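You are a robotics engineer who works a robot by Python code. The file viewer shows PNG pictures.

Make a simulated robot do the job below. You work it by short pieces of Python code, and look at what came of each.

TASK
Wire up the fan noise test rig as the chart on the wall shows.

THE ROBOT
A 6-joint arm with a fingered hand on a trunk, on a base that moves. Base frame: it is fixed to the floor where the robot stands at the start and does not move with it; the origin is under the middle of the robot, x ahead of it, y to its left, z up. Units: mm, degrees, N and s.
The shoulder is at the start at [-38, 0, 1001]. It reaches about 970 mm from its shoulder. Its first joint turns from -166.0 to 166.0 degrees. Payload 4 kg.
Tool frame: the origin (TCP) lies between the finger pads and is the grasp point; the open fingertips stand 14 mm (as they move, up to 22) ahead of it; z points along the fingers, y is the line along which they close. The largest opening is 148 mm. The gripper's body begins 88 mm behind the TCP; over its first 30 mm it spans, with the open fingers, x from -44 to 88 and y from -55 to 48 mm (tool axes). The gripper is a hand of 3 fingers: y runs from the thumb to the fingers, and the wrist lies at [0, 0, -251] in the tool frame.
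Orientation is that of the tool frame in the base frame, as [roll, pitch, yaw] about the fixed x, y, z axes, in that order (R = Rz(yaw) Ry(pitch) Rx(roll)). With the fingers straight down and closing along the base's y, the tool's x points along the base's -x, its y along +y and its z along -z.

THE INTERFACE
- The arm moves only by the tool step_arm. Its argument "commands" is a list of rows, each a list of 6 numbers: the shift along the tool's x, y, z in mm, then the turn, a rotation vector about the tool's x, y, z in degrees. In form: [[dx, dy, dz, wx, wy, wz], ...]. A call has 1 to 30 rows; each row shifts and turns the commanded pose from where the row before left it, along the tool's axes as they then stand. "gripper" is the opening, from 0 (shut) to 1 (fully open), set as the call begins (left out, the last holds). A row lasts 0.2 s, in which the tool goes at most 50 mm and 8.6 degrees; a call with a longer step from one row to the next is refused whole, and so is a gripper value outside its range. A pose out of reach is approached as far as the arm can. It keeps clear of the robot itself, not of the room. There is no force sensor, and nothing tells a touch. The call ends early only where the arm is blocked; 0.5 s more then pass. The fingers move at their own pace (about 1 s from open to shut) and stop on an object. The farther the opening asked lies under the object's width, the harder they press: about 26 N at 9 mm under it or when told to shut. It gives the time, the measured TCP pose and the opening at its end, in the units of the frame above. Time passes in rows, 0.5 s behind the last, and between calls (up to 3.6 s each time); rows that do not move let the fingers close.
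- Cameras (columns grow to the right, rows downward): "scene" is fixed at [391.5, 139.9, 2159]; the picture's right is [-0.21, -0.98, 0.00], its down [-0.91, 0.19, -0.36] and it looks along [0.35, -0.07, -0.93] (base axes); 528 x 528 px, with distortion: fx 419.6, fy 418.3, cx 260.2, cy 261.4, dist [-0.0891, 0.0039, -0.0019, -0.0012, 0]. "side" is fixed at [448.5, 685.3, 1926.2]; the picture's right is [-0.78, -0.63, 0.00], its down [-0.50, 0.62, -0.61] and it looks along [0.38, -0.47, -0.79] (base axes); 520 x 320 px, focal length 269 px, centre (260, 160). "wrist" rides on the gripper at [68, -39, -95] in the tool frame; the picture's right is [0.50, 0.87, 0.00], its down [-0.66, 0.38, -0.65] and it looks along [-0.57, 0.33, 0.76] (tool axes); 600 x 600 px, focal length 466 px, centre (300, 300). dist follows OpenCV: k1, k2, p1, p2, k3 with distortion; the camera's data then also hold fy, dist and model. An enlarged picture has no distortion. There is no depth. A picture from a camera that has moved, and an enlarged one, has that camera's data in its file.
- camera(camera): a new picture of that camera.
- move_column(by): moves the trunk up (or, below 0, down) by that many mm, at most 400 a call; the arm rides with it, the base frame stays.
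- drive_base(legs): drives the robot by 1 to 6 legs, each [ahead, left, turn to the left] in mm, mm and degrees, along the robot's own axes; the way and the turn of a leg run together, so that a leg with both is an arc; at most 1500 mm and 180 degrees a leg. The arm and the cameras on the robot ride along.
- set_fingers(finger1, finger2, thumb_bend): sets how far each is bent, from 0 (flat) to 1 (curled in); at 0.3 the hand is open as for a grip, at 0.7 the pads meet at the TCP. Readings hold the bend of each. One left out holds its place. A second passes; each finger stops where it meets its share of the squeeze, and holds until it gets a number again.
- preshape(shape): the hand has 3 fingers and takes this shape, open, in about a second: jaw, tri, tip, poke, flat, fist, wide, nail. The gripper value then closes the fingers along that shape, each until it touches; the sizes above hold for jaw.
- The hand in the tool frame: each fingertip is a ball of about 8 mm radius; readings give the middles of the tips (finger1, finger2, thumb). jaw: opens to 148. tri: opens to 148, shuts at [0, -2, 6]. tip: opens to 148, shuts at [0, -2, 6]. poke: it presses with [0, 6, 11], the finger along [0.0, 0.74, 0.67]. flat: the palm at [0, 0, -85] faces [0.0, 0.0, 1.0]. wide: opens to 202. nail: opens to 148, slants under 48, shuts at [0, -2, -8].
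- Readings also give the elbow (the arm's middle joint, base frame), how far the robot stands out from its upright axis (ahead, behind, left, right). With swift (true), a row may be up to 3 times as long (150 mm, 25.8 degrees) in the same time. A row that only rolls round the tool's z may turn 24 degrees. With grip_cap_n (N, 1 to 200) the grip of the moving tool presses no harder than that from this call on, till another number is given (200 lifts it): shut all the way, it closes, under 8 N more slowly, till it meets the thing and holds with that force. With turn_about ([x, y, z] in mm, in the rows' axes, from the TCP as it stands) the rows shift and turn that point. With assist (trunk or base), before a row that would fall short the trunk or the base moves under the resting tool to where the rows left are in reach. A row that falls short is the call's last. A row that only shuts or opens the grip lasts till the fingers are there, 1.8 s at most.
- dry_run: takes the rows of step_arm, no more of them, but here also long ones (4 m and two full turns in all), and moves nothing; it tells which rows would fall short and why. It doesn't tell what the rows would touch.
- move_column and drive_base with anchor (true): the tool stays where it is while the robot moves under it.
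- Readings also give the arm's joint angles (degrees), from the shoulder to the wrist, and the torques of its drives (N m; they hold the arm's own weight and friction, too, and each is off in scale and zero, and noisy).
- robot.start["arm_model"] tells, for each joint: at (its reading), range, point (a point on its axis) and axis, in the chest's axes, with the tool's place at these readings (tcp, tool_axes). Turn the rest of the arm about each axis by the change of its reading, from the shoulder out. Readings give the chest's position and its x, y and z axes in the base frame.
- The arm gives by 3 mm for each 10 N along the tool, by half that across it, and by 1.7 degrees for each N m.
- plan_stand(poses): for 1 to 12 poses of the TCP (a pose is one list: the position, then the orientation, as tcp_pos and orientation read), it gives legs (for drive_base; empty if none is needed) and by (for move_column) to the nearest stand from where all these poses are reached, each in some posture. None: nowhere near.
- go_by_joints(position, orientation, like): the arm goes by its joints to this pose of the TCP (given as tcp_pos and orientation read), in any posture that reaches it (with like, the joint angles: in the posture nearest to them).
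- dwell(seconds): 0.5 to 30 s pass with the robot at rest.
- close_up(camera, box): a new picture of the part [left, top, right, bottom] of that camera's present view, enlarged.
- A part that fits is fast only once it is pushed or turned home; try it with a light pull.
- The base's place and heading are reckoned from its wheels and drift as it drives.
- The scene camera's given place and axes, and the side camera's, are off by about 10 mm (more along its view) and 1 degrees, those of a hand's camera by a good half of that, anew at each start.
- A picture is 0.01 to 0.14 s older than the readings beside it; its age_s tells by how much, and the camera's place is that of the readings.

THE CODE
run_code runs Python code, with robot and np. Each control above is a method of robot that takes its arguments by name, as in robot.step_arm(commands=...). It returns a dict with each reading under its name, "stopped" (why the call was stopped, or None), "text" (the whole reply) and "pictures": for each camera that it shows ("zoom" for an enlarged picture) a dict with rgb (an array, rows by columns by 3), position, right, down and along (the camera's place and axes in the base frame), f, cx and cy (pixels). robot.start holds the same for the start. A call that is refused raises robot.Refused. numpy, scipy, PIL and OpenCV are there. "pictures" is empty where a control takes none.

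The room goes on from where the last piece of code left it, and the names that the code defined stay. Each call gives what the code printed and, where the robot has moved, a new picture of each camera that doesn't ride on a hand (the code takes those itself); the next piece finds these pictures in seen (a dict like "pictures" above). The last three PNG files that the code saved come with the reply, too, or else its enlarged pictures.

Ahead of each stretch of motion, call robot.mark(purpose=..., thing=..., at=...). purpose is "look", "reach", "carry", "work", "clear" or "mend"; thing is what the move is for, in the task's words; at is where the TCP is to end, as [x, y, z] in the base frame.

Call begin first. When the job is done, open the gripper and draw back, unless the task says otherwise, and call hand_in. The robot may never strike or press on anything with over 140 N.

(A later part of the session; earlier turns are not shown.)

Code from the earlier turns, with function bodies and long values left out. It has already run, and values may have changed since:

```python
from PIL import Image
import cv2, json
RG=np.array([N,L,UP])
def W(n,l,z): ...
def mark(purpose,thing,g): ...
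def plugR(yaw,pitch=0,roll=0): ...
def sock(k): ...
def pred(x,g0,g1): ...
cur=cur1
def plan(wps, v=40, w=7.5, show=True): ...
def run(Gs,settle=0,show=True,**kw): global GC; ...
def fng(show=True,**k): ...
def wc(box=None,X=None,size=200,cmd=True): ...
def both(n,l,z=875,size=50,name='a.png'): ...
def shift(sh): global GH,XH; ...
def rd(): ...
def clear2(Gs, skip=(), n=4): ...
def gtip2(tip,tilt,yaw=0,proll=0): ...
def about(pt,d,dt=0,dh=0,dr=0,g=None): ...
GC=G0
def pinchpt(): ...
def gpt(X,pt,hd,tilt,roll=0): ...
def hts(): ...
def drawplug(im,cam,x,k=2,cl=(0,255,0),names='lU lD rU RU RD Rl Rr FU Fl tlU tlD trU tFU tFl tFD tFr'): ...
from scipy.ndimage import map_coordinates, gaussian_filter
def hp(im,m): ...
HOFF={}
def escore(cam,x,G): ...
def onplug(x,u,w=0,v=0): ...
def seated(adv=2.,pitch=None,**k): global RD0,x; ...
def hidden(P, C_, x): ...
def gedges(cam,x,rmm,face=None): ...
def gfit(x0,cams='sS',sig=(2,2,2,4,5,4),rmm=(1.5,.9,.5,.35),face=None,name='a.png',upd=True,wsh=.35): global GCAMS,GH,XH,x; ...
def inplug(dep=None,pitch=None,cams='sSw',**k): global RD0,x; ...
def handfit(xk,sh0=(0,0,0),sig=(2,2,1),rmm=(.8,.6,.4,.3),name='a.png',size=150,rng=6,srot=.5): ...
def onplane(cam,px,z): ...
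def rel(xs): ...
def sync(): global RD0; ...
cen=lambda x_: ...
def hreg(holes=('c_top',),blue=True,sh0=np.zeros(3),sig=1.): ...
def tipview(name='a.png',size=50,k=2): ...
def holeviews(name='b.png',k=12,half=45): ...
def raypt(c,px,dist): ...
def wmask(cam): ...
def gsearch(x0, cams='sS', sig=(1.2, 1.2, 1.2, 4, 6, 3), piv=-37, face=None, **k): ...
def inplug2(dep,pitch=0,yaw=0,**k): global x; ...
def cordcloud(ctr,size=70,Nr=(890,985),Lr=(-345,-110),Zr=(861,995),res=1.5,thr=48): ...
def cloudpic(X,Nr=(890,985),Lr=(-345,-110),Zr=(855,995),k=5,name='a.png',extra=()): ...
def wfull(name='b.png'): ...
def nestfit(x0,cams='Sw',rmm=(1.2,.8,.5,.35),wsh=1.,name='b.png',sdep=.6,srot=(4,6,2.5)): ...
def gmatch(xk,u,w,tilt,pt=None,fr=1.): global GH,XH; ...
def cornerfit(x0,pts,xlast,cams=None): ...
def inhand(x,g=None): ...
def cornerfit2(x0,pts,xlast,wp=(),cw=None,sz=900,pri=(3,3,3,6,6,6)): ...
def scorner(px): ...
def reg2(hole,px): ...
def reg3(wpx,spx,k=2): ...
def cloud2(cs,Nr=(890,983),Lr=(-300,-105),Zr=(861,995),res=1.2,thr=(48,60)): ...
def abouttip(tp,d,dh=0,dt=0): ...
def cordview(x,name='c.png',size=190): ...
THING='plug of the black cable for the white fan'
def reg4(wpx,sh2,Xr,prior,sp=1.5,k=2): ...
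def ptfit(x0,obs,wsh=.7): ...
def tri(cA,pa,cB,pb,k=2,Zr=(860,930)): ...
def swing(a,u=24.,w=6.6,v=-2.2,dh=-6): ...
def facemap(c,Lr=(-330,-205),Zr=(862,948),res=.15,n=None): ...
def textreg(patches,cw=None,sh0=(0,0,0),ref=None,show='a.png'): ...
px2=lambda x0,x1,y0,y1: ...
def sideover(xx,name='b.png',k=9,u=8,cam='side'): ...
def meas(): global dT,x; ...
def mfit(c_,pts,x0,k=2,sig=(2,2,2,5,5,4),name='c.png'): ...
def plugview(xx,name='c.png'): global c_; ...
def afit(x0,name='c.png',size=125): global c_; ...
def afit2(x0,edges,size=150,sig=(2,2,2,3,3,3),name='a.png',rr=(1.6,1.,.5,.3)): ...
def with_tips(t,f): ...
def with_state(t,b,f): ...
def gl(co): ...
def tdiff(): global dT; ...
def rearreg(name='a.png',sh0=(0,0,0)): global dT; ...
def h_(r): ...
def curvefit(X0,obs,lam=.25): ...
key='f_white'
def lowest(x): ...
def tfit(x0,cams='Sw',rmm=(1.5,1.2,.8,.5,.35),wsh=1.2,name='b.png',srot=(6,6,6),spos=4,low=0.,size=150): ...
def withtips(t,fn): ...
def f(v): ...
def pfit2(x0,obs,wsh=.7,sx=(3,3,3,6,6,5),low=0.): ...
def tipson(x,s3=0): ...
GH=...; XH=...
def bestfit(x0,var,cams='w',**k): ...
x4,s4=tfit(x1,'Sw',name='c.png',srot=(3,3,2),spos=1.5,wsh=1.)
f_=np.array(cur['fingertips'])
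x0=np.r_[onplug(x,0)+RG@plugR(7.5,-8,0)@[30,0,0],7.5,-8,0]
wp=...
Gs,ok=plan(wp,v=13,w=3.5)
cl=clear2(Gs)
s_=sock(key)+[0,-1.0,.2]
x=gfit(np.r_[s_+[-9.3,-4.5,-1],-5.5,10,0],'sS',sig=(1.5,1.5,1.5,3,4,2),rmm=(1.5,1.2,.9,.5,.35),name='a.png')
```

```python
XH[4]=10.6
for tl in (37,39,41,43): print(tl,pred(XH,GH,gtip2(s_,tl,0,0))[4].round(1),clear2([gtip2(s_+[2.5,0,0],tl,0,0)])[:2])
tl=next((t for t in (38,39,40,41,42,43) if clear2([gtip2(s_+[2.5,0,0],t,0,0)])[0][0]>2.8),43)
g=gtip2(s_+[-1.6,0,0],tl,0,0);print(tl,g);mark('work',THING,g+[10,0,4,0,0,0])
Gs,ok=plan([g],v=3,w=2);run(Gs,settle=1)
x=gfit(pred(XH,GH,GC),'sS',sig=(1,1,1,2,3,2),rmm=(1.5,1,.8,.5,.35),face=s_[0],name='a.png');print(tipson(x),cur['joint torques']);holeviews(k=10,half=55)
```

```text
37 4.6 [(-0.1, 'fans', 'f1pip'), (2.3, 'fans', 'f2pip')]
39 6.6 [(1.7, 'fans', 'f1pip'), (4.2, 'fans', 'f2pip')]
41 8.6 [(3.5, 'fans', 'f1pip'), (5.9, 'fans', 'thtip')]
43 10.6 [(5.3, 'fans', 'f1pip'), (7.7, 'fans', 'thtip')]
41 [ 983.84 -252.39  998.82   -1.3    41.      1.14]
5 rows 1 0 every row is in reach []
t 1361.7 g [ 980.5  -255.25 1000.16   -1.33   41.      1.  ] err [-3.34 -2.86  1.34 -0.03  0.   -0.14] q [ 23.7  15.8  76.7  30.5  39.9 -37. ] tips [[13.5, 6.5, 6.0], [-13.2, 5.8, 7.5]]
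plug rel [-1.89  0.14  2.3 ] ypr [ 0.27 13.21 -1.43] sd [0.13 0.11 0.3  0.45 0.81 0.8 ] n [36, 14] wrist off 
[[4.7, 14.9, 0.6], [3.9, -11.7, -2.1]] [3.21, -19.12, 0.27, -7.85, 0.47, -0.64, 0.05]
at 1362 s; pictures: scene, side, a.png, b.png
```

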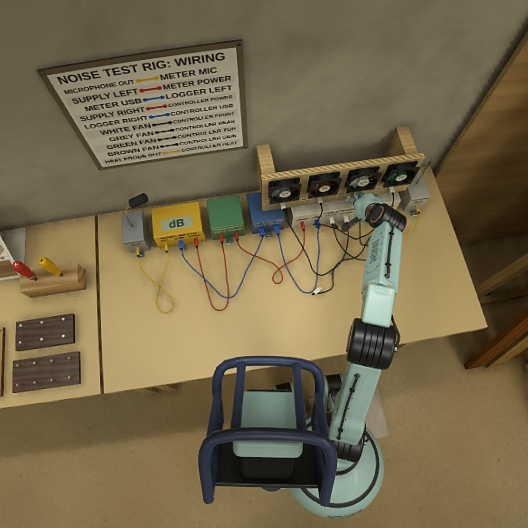

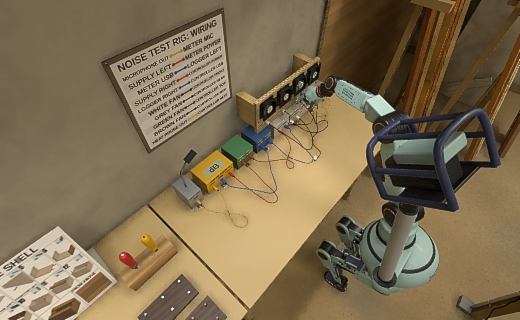

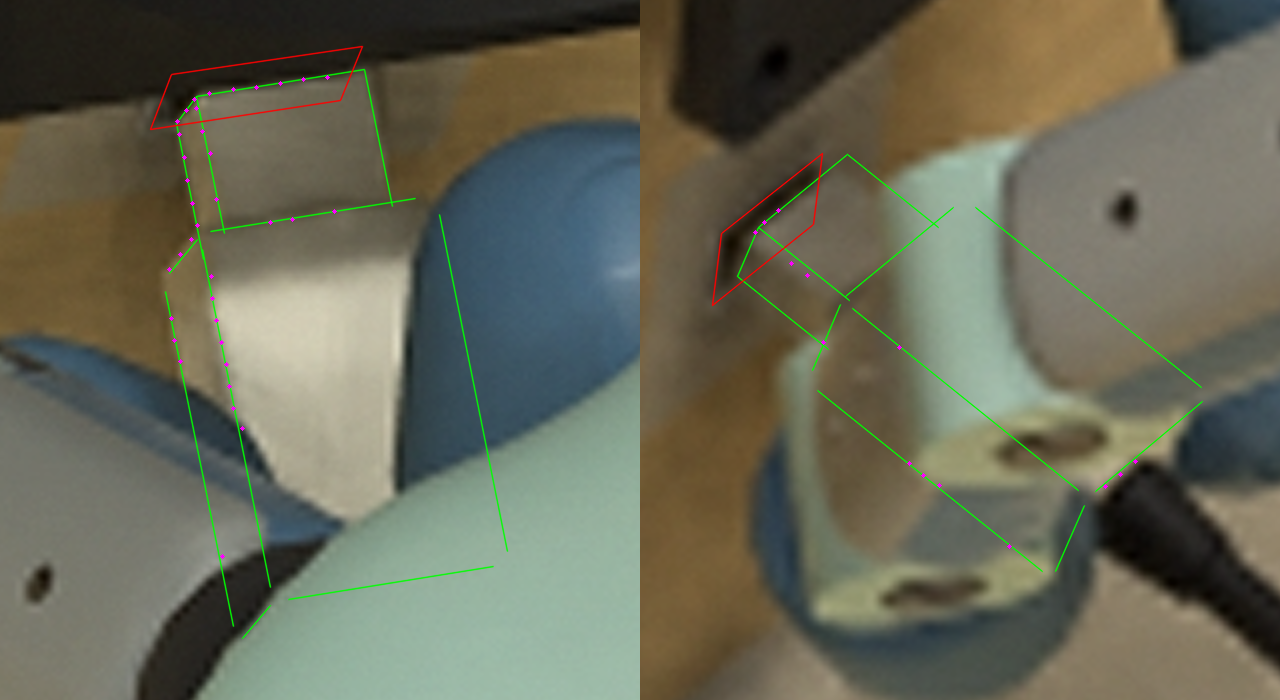

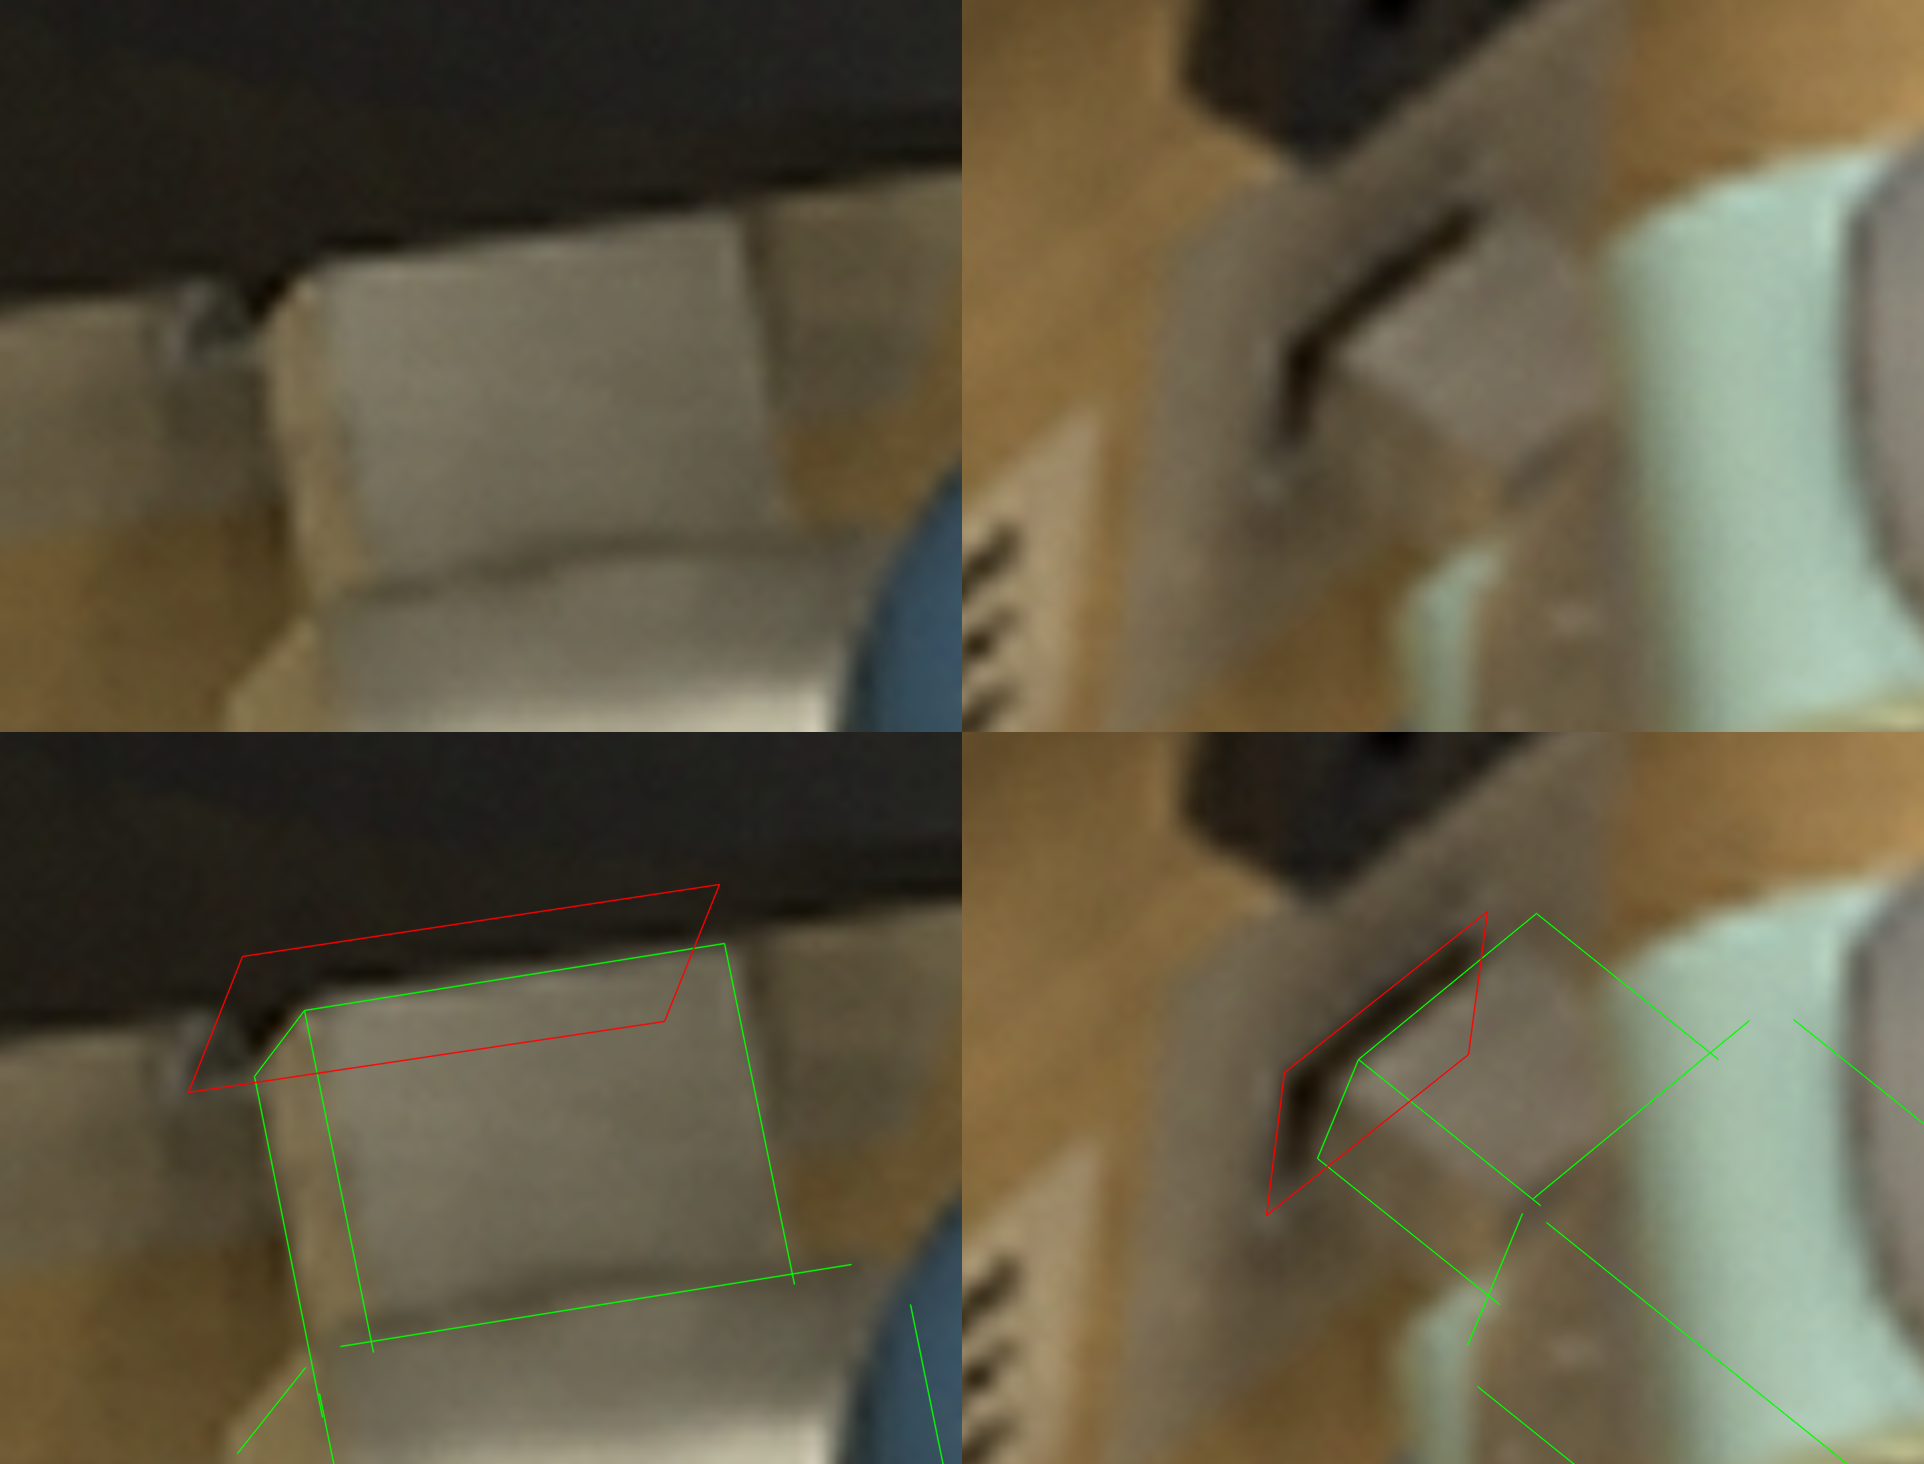

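```python
for x0 in (np.r_[s_+[-.4,-1.05,-.2],0,9,-1],np.r_[s_+[-1.0,-.65,.4],0,9,-1]):
    x=gfit(x0,'sS',sig=(.7,.7,.9,1.5,2,1.5),rmm=(.5,.4,.35),face=s_[0],name='a.png')
    G_=[]
    for c_ in GCAMS:
        im=gaussian_filter(c_['rgb'].astype(float),(1,1,0));gy,gx=np.gradient(im,axis=(0,1));G_.append(escore(c_,x,(gx,gy)))
    print(np.round(G_,2),tipson(x))
holeviews(k=10,half=55)
c=wc(X=W(*s_),size=90);big=cv2.resize(np.clip(c['rgb']*1.7,0,255).astype(np.uint8),None,fx=1.5,fy=1.5,interpolation=cv2.INTER_CUBIC);drawplug(big,c,x,1.5,names='rU FU trU tFU tFl tlU');Image.fromarray(big).save('c.png')
```

```text
plug rel [-0.46 -0.84 -0.38] ypr [-0.26  8.39 -0.16] sd [0.13 0.11 0.26 0.56 0.9  0.9 ] n [23, 16] wrist off 
[40.52 83.55] [[3.6, 15.6, 1.0], [3.2, -11.0, -1.2]]
plug rel [-1.36 -0.23  1.12] ypr [ 0.16 10.19 -2.12] sd [0.14 0.12 0.31 0.41 0.87 0.81] n [30, 15] wrist off 
[42.26 79.71] [[4.3, 15.2, 0.7], [3.7, -11.4, -2.4]]
at 1362 s; pictures: a.png, b.png, c.png
```

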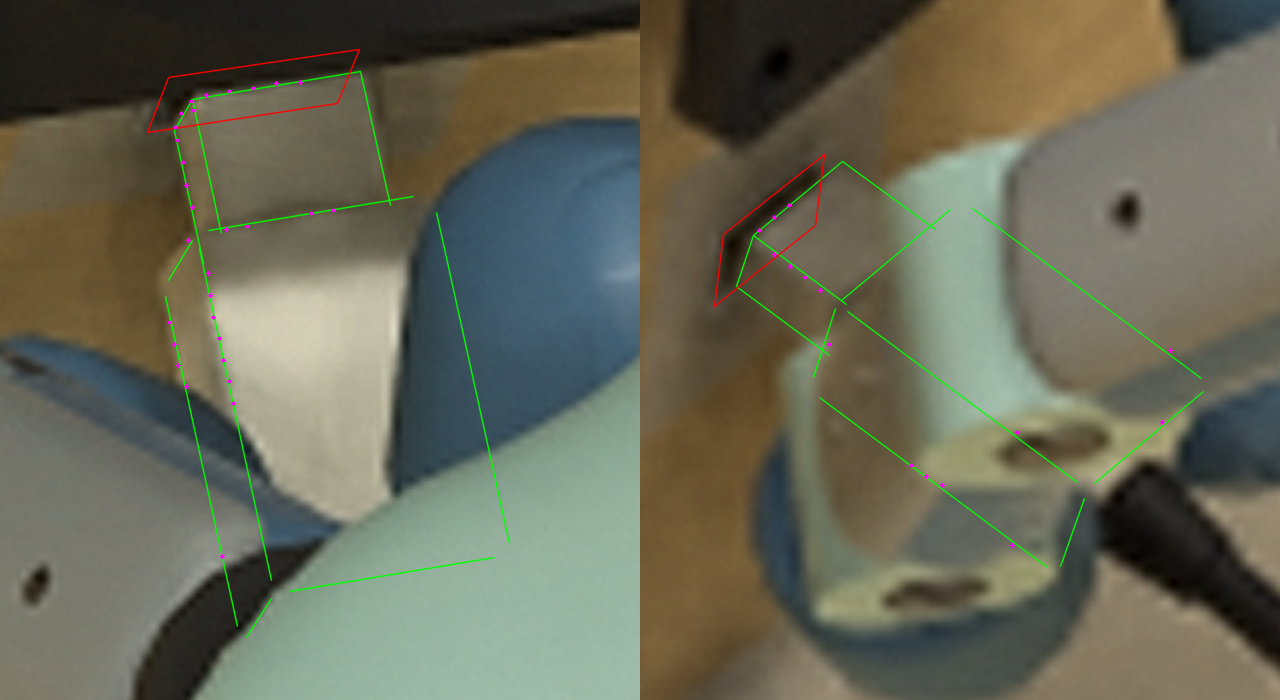

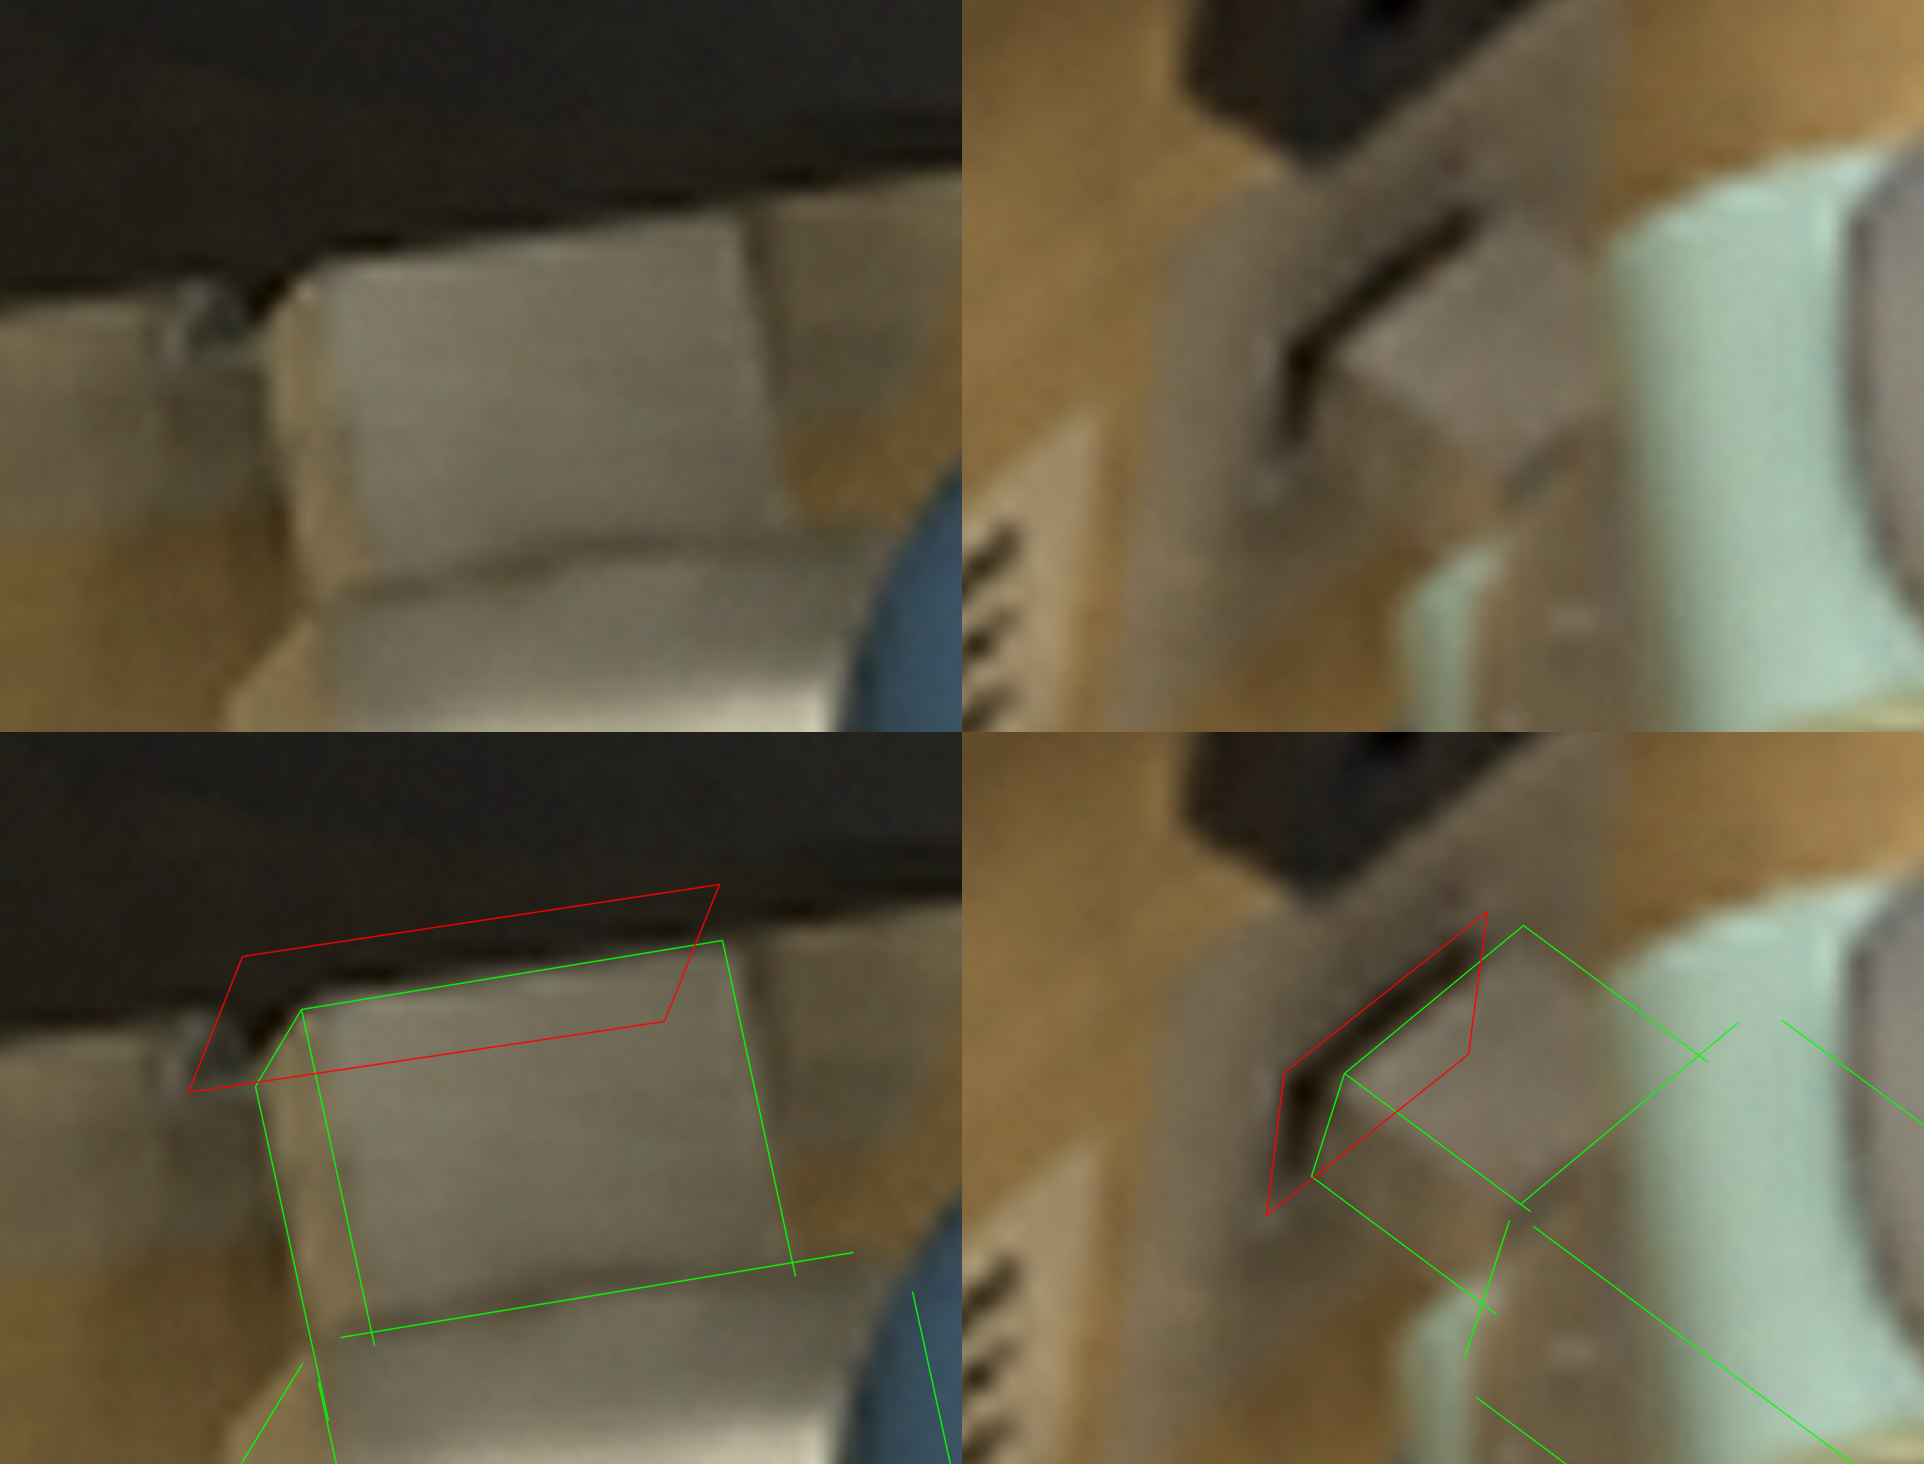

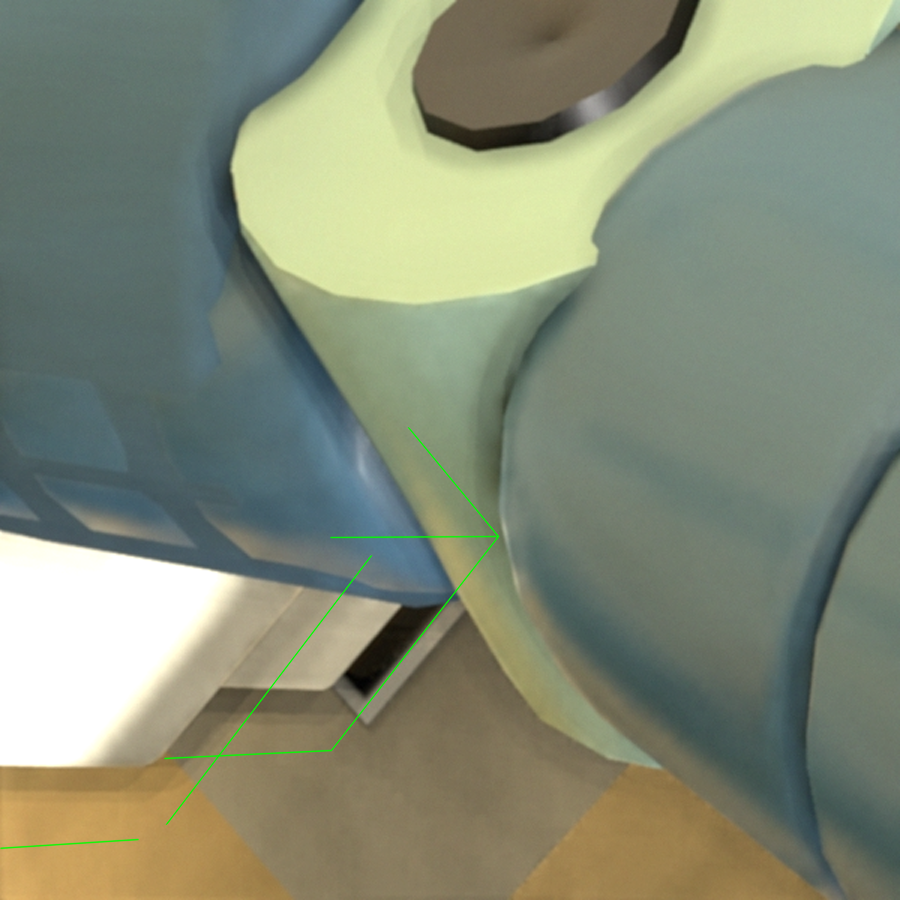

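```python
XH,GH=np.r_[s_+[-.35,-1.1,-.4],0,8.8,-.5],GC.copy();G0=GC.copy()
run(np.array([G0+np.r_[d_,0,0,0] for d_ in ([-.6,.5,.3],[-.6,1.15,.6],[-.3,1.15,.6],[.8,1.15,.6],[1.9,1.15,.6],[3.0,1.15,.7])]),settle=1)
def wtip(x,name='c.png'):
    c=wc(X=W(*onplug(x,22)),size=130);big=cv2.resize(np.clip(c['rgb']*1.5,0,255).astype(np.uint8),None,fx=1.5,fy=1.5,interpolation=cv2.INTER_CUBIC);Image.fromarray(big).save(name)
xp=pred(XH,GH,GC);x=gfit(xp-[.7,0,0,0,0,0],'sS',sig=(1.2,.4,.4,1.5,3,1.5),rmm=(1,.7,.5,.35),face=s_[0],name='a.png',upd=False);print(xp[:3]-s_,tipson(x),cur['joint torques'],cur['fingertips']);holeviews(k=10,half=55);wtip(x)
```

```text
t 1363.8 g [ 982.55 -254.24  999.96   -1.33   41.      1.  ] err [-4.29 -3.    0.44 -0.03  0.   -0.14] q [ 23.4  16.   76.3  30.1  39.9 -36.5] tips [[12.3, 4.6, 5.7], [-13.7, 4.8, 6.7]]
plug rel [ 2.66  0.88 -0.85] ypr [-0.65  3.93 -0.49] sd [0.15 0.21 0.48 0.7  1.48 0.72] n [16, 19] wrist off 
[2.65 0.05 0.3 ] [[1.7, 13.7, -0.7], [2.2, -12.3, -2.1]] [1.64, -19.69, 0.46, -8.08, 0.5, -0.84, 0.09] [[12.3, 4.6, 5.7], [-13.7, 4.8, 6.7], [-0.2, 29.0, -39.7]]
at 1364 s; pictures: scene, side, a.png, b.png, c.png
```

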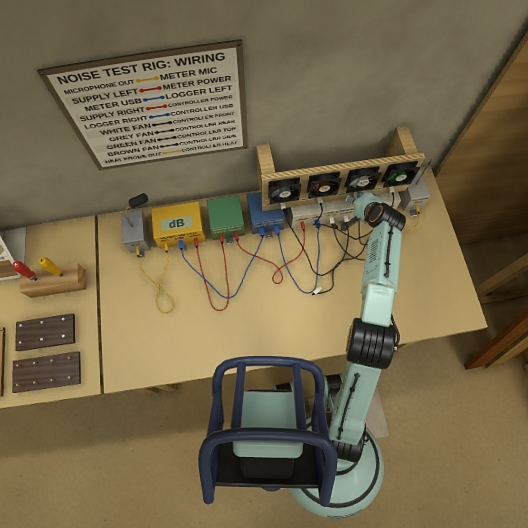

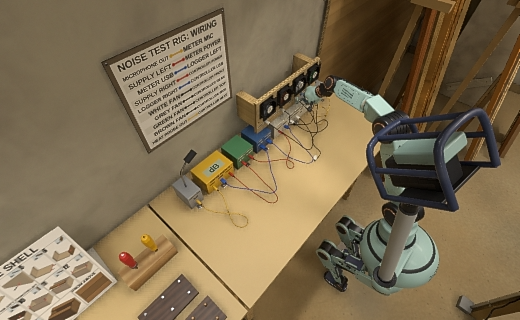

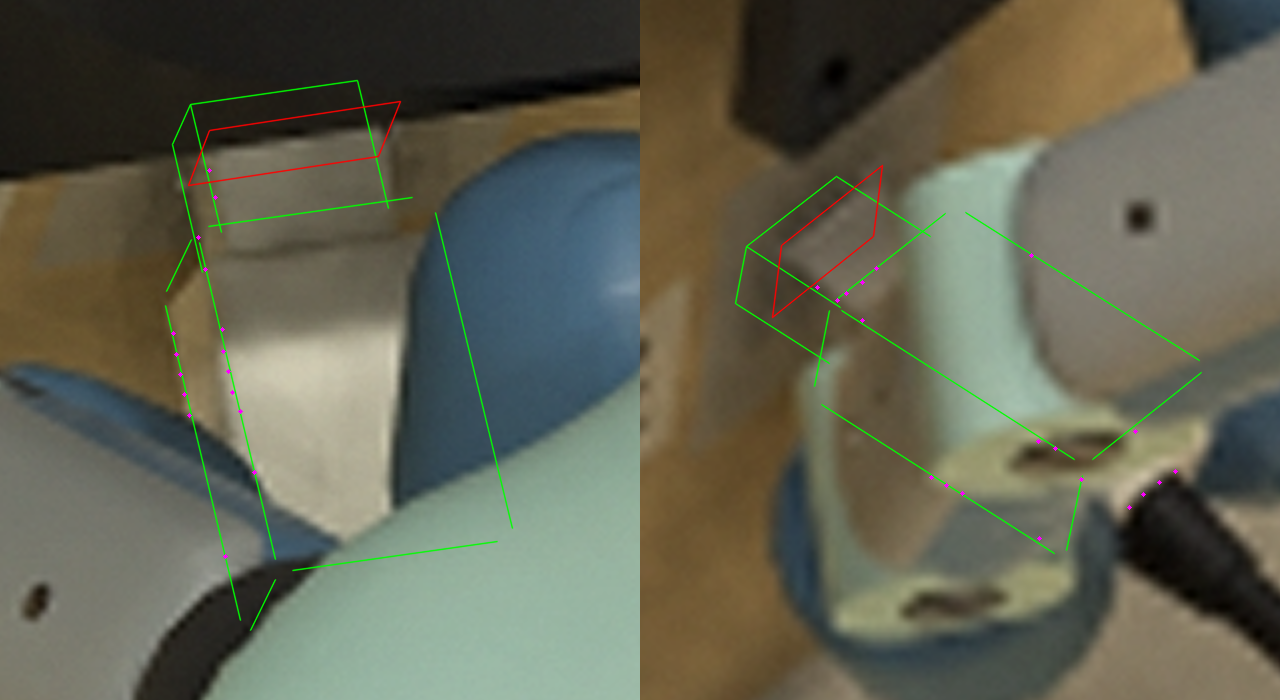

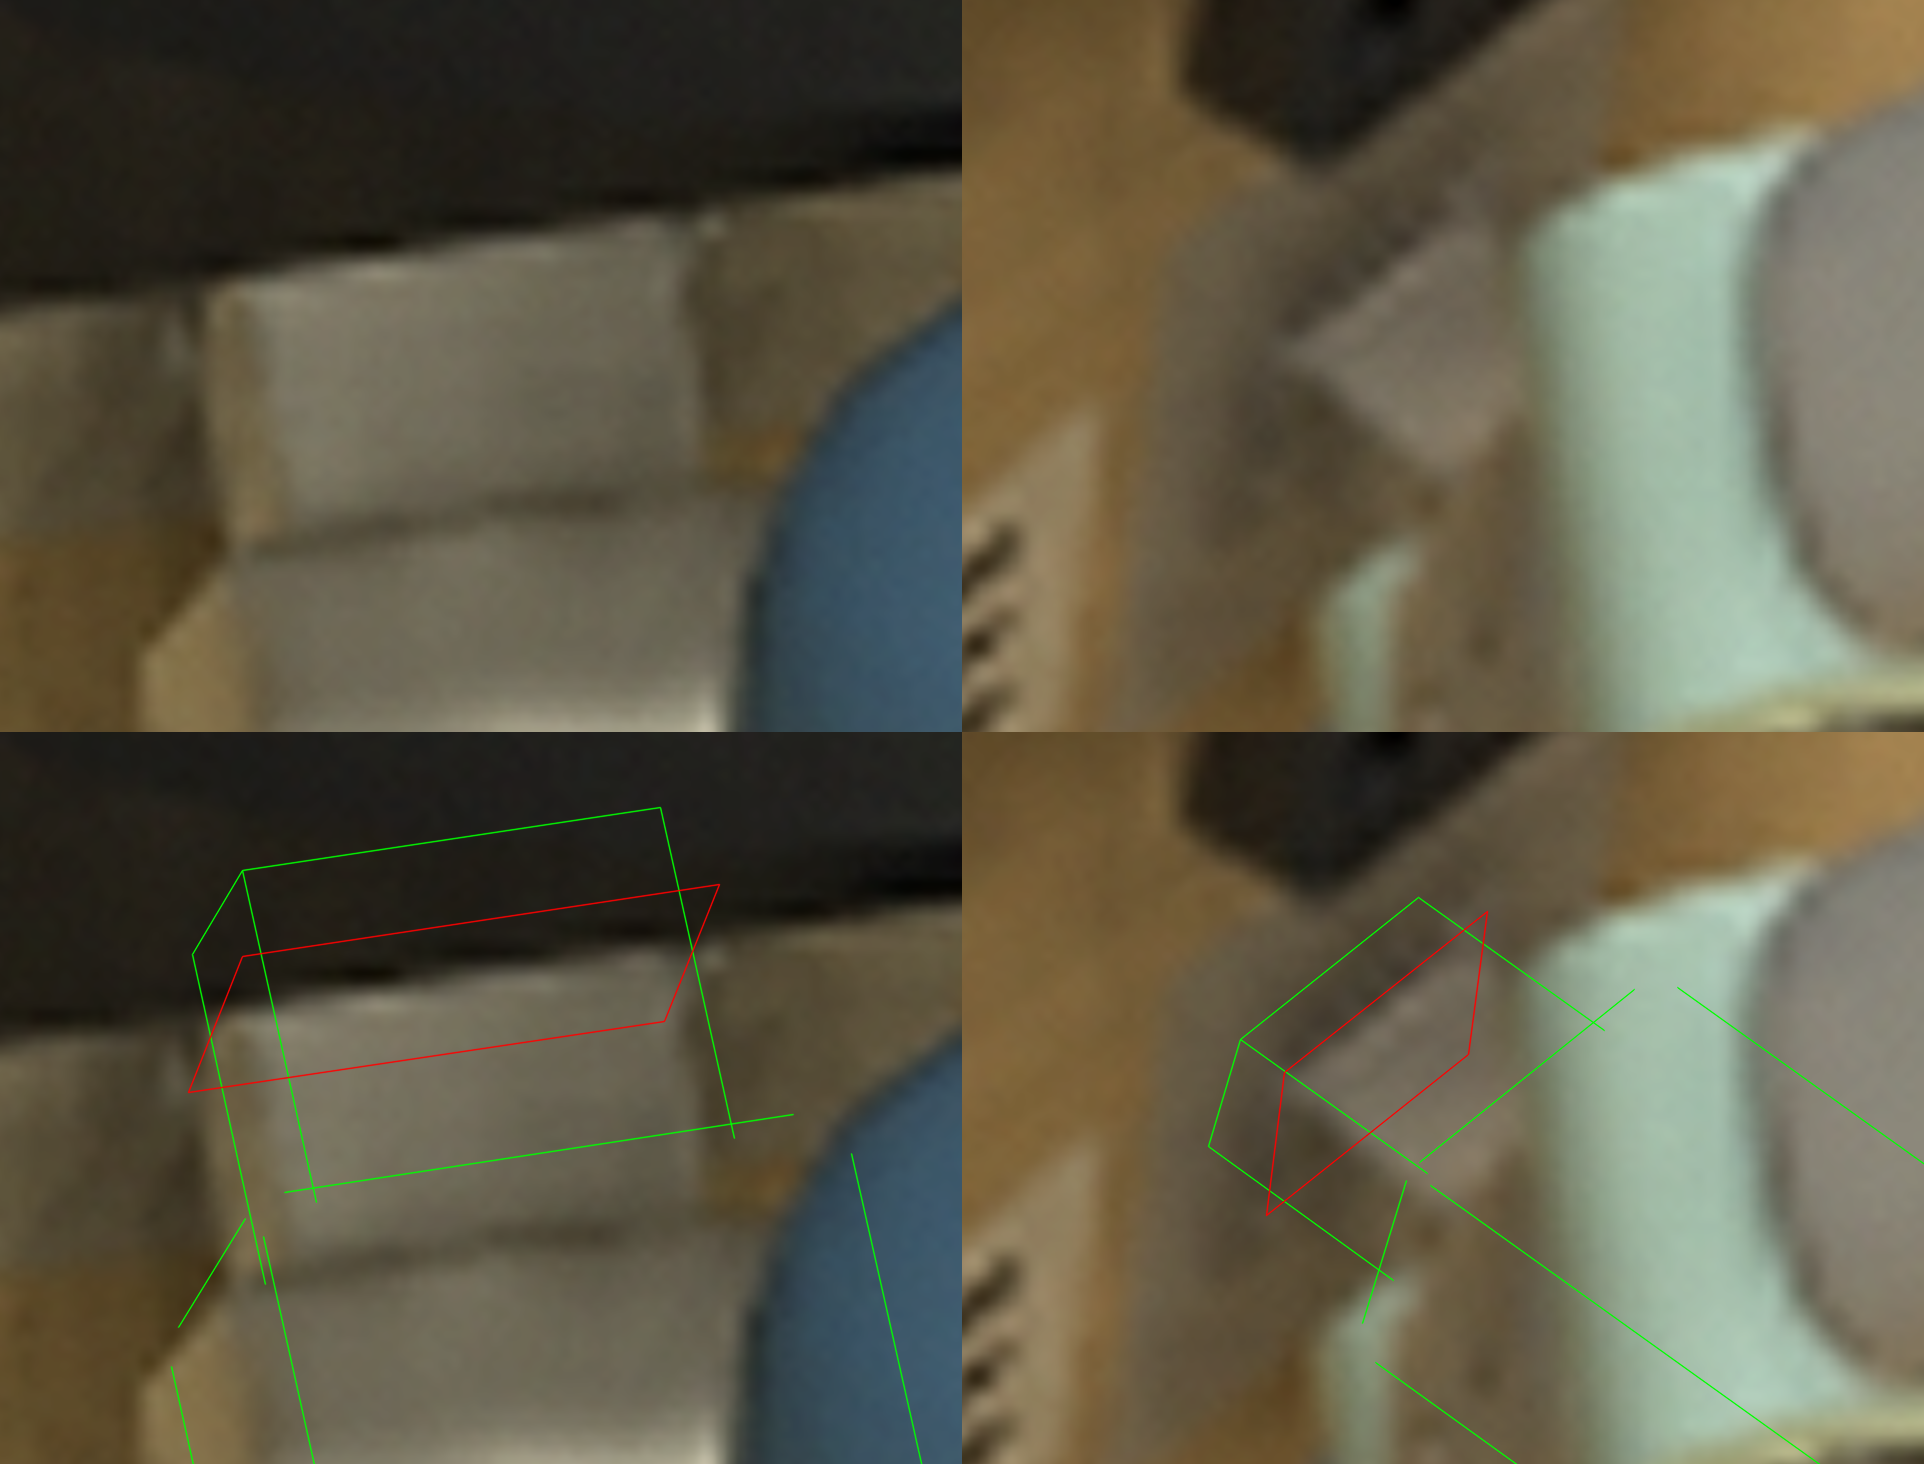

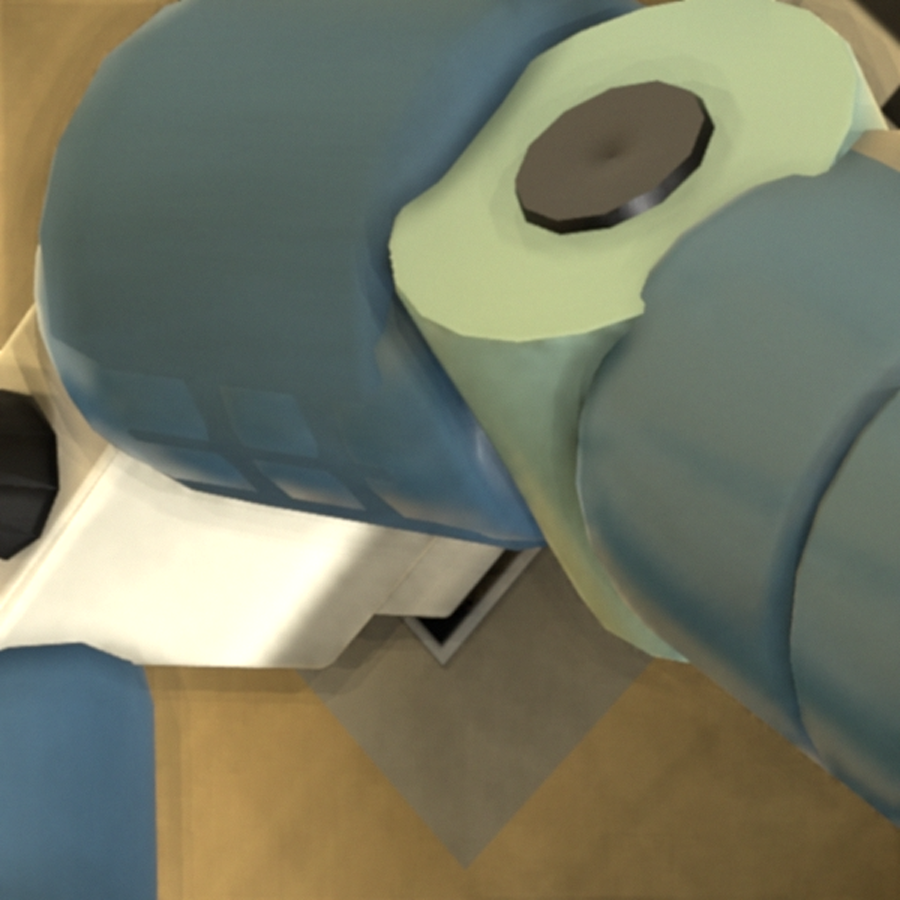

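```python
pp=pinchpt();gA=[about(pp,np.array([.5+.9*f,-.15*f,4.6*f]),dt=7*f) for f in (0.05,.25,.5,.75,1)];print(clear2([gA[-1]+[7,0,0,0,0,0]])[:2])
run(np.array(gA),settle=1);wtip(np.r_[s_+[1.2,0,0],0,0,0],'a.png');print(cur['joint torques'],cur['fingertips'])
x=gfit(np.r_[s_+[1.2,0,0],0,0,0],'sS',sig=(.8,.3,.3,2,4,1.5),rmm=(1,.7,.5,.35),face=s_[0],name='c.png');print(tipson(x));holeviews(k=10,half=55)
```

```text
[(1.3, 'fans', 'thtip'), (1.7, 'fans', 'f1pip')]
t 1365.5 g [ 983.54 -253.57 1003.83   -1.53   47.7     0.9 ] err [-3.22 -2.23  0.68 -0.23 -0.3  -0.24] q [ 24.1  13.5  83.1  42.3  31.7 -48.4] tips [[11.8, 12.6, 6.0], [-13.7, 13.3, 5.4]]
[2.21, -18.35, 0.26, -8.3, 0.58, -0.77, 0.05] [[11.8, 12.6, 6.0], [-13.7, 13.3, 5.4], [0.2, 27.9, -40.1]]
plug rel [2.69 0.92 2.19] ypr [3.93 8.12 2.22] sd [0.18 0.2  0.44 0.75 1.29 1.54] n [7, 15] wrist off 
[[10.7, 14.8, 6.7], [8.5, -10.6, 8.4]]
at 1365 s; pictures: scene, side, a.png, c.png, b.png
```

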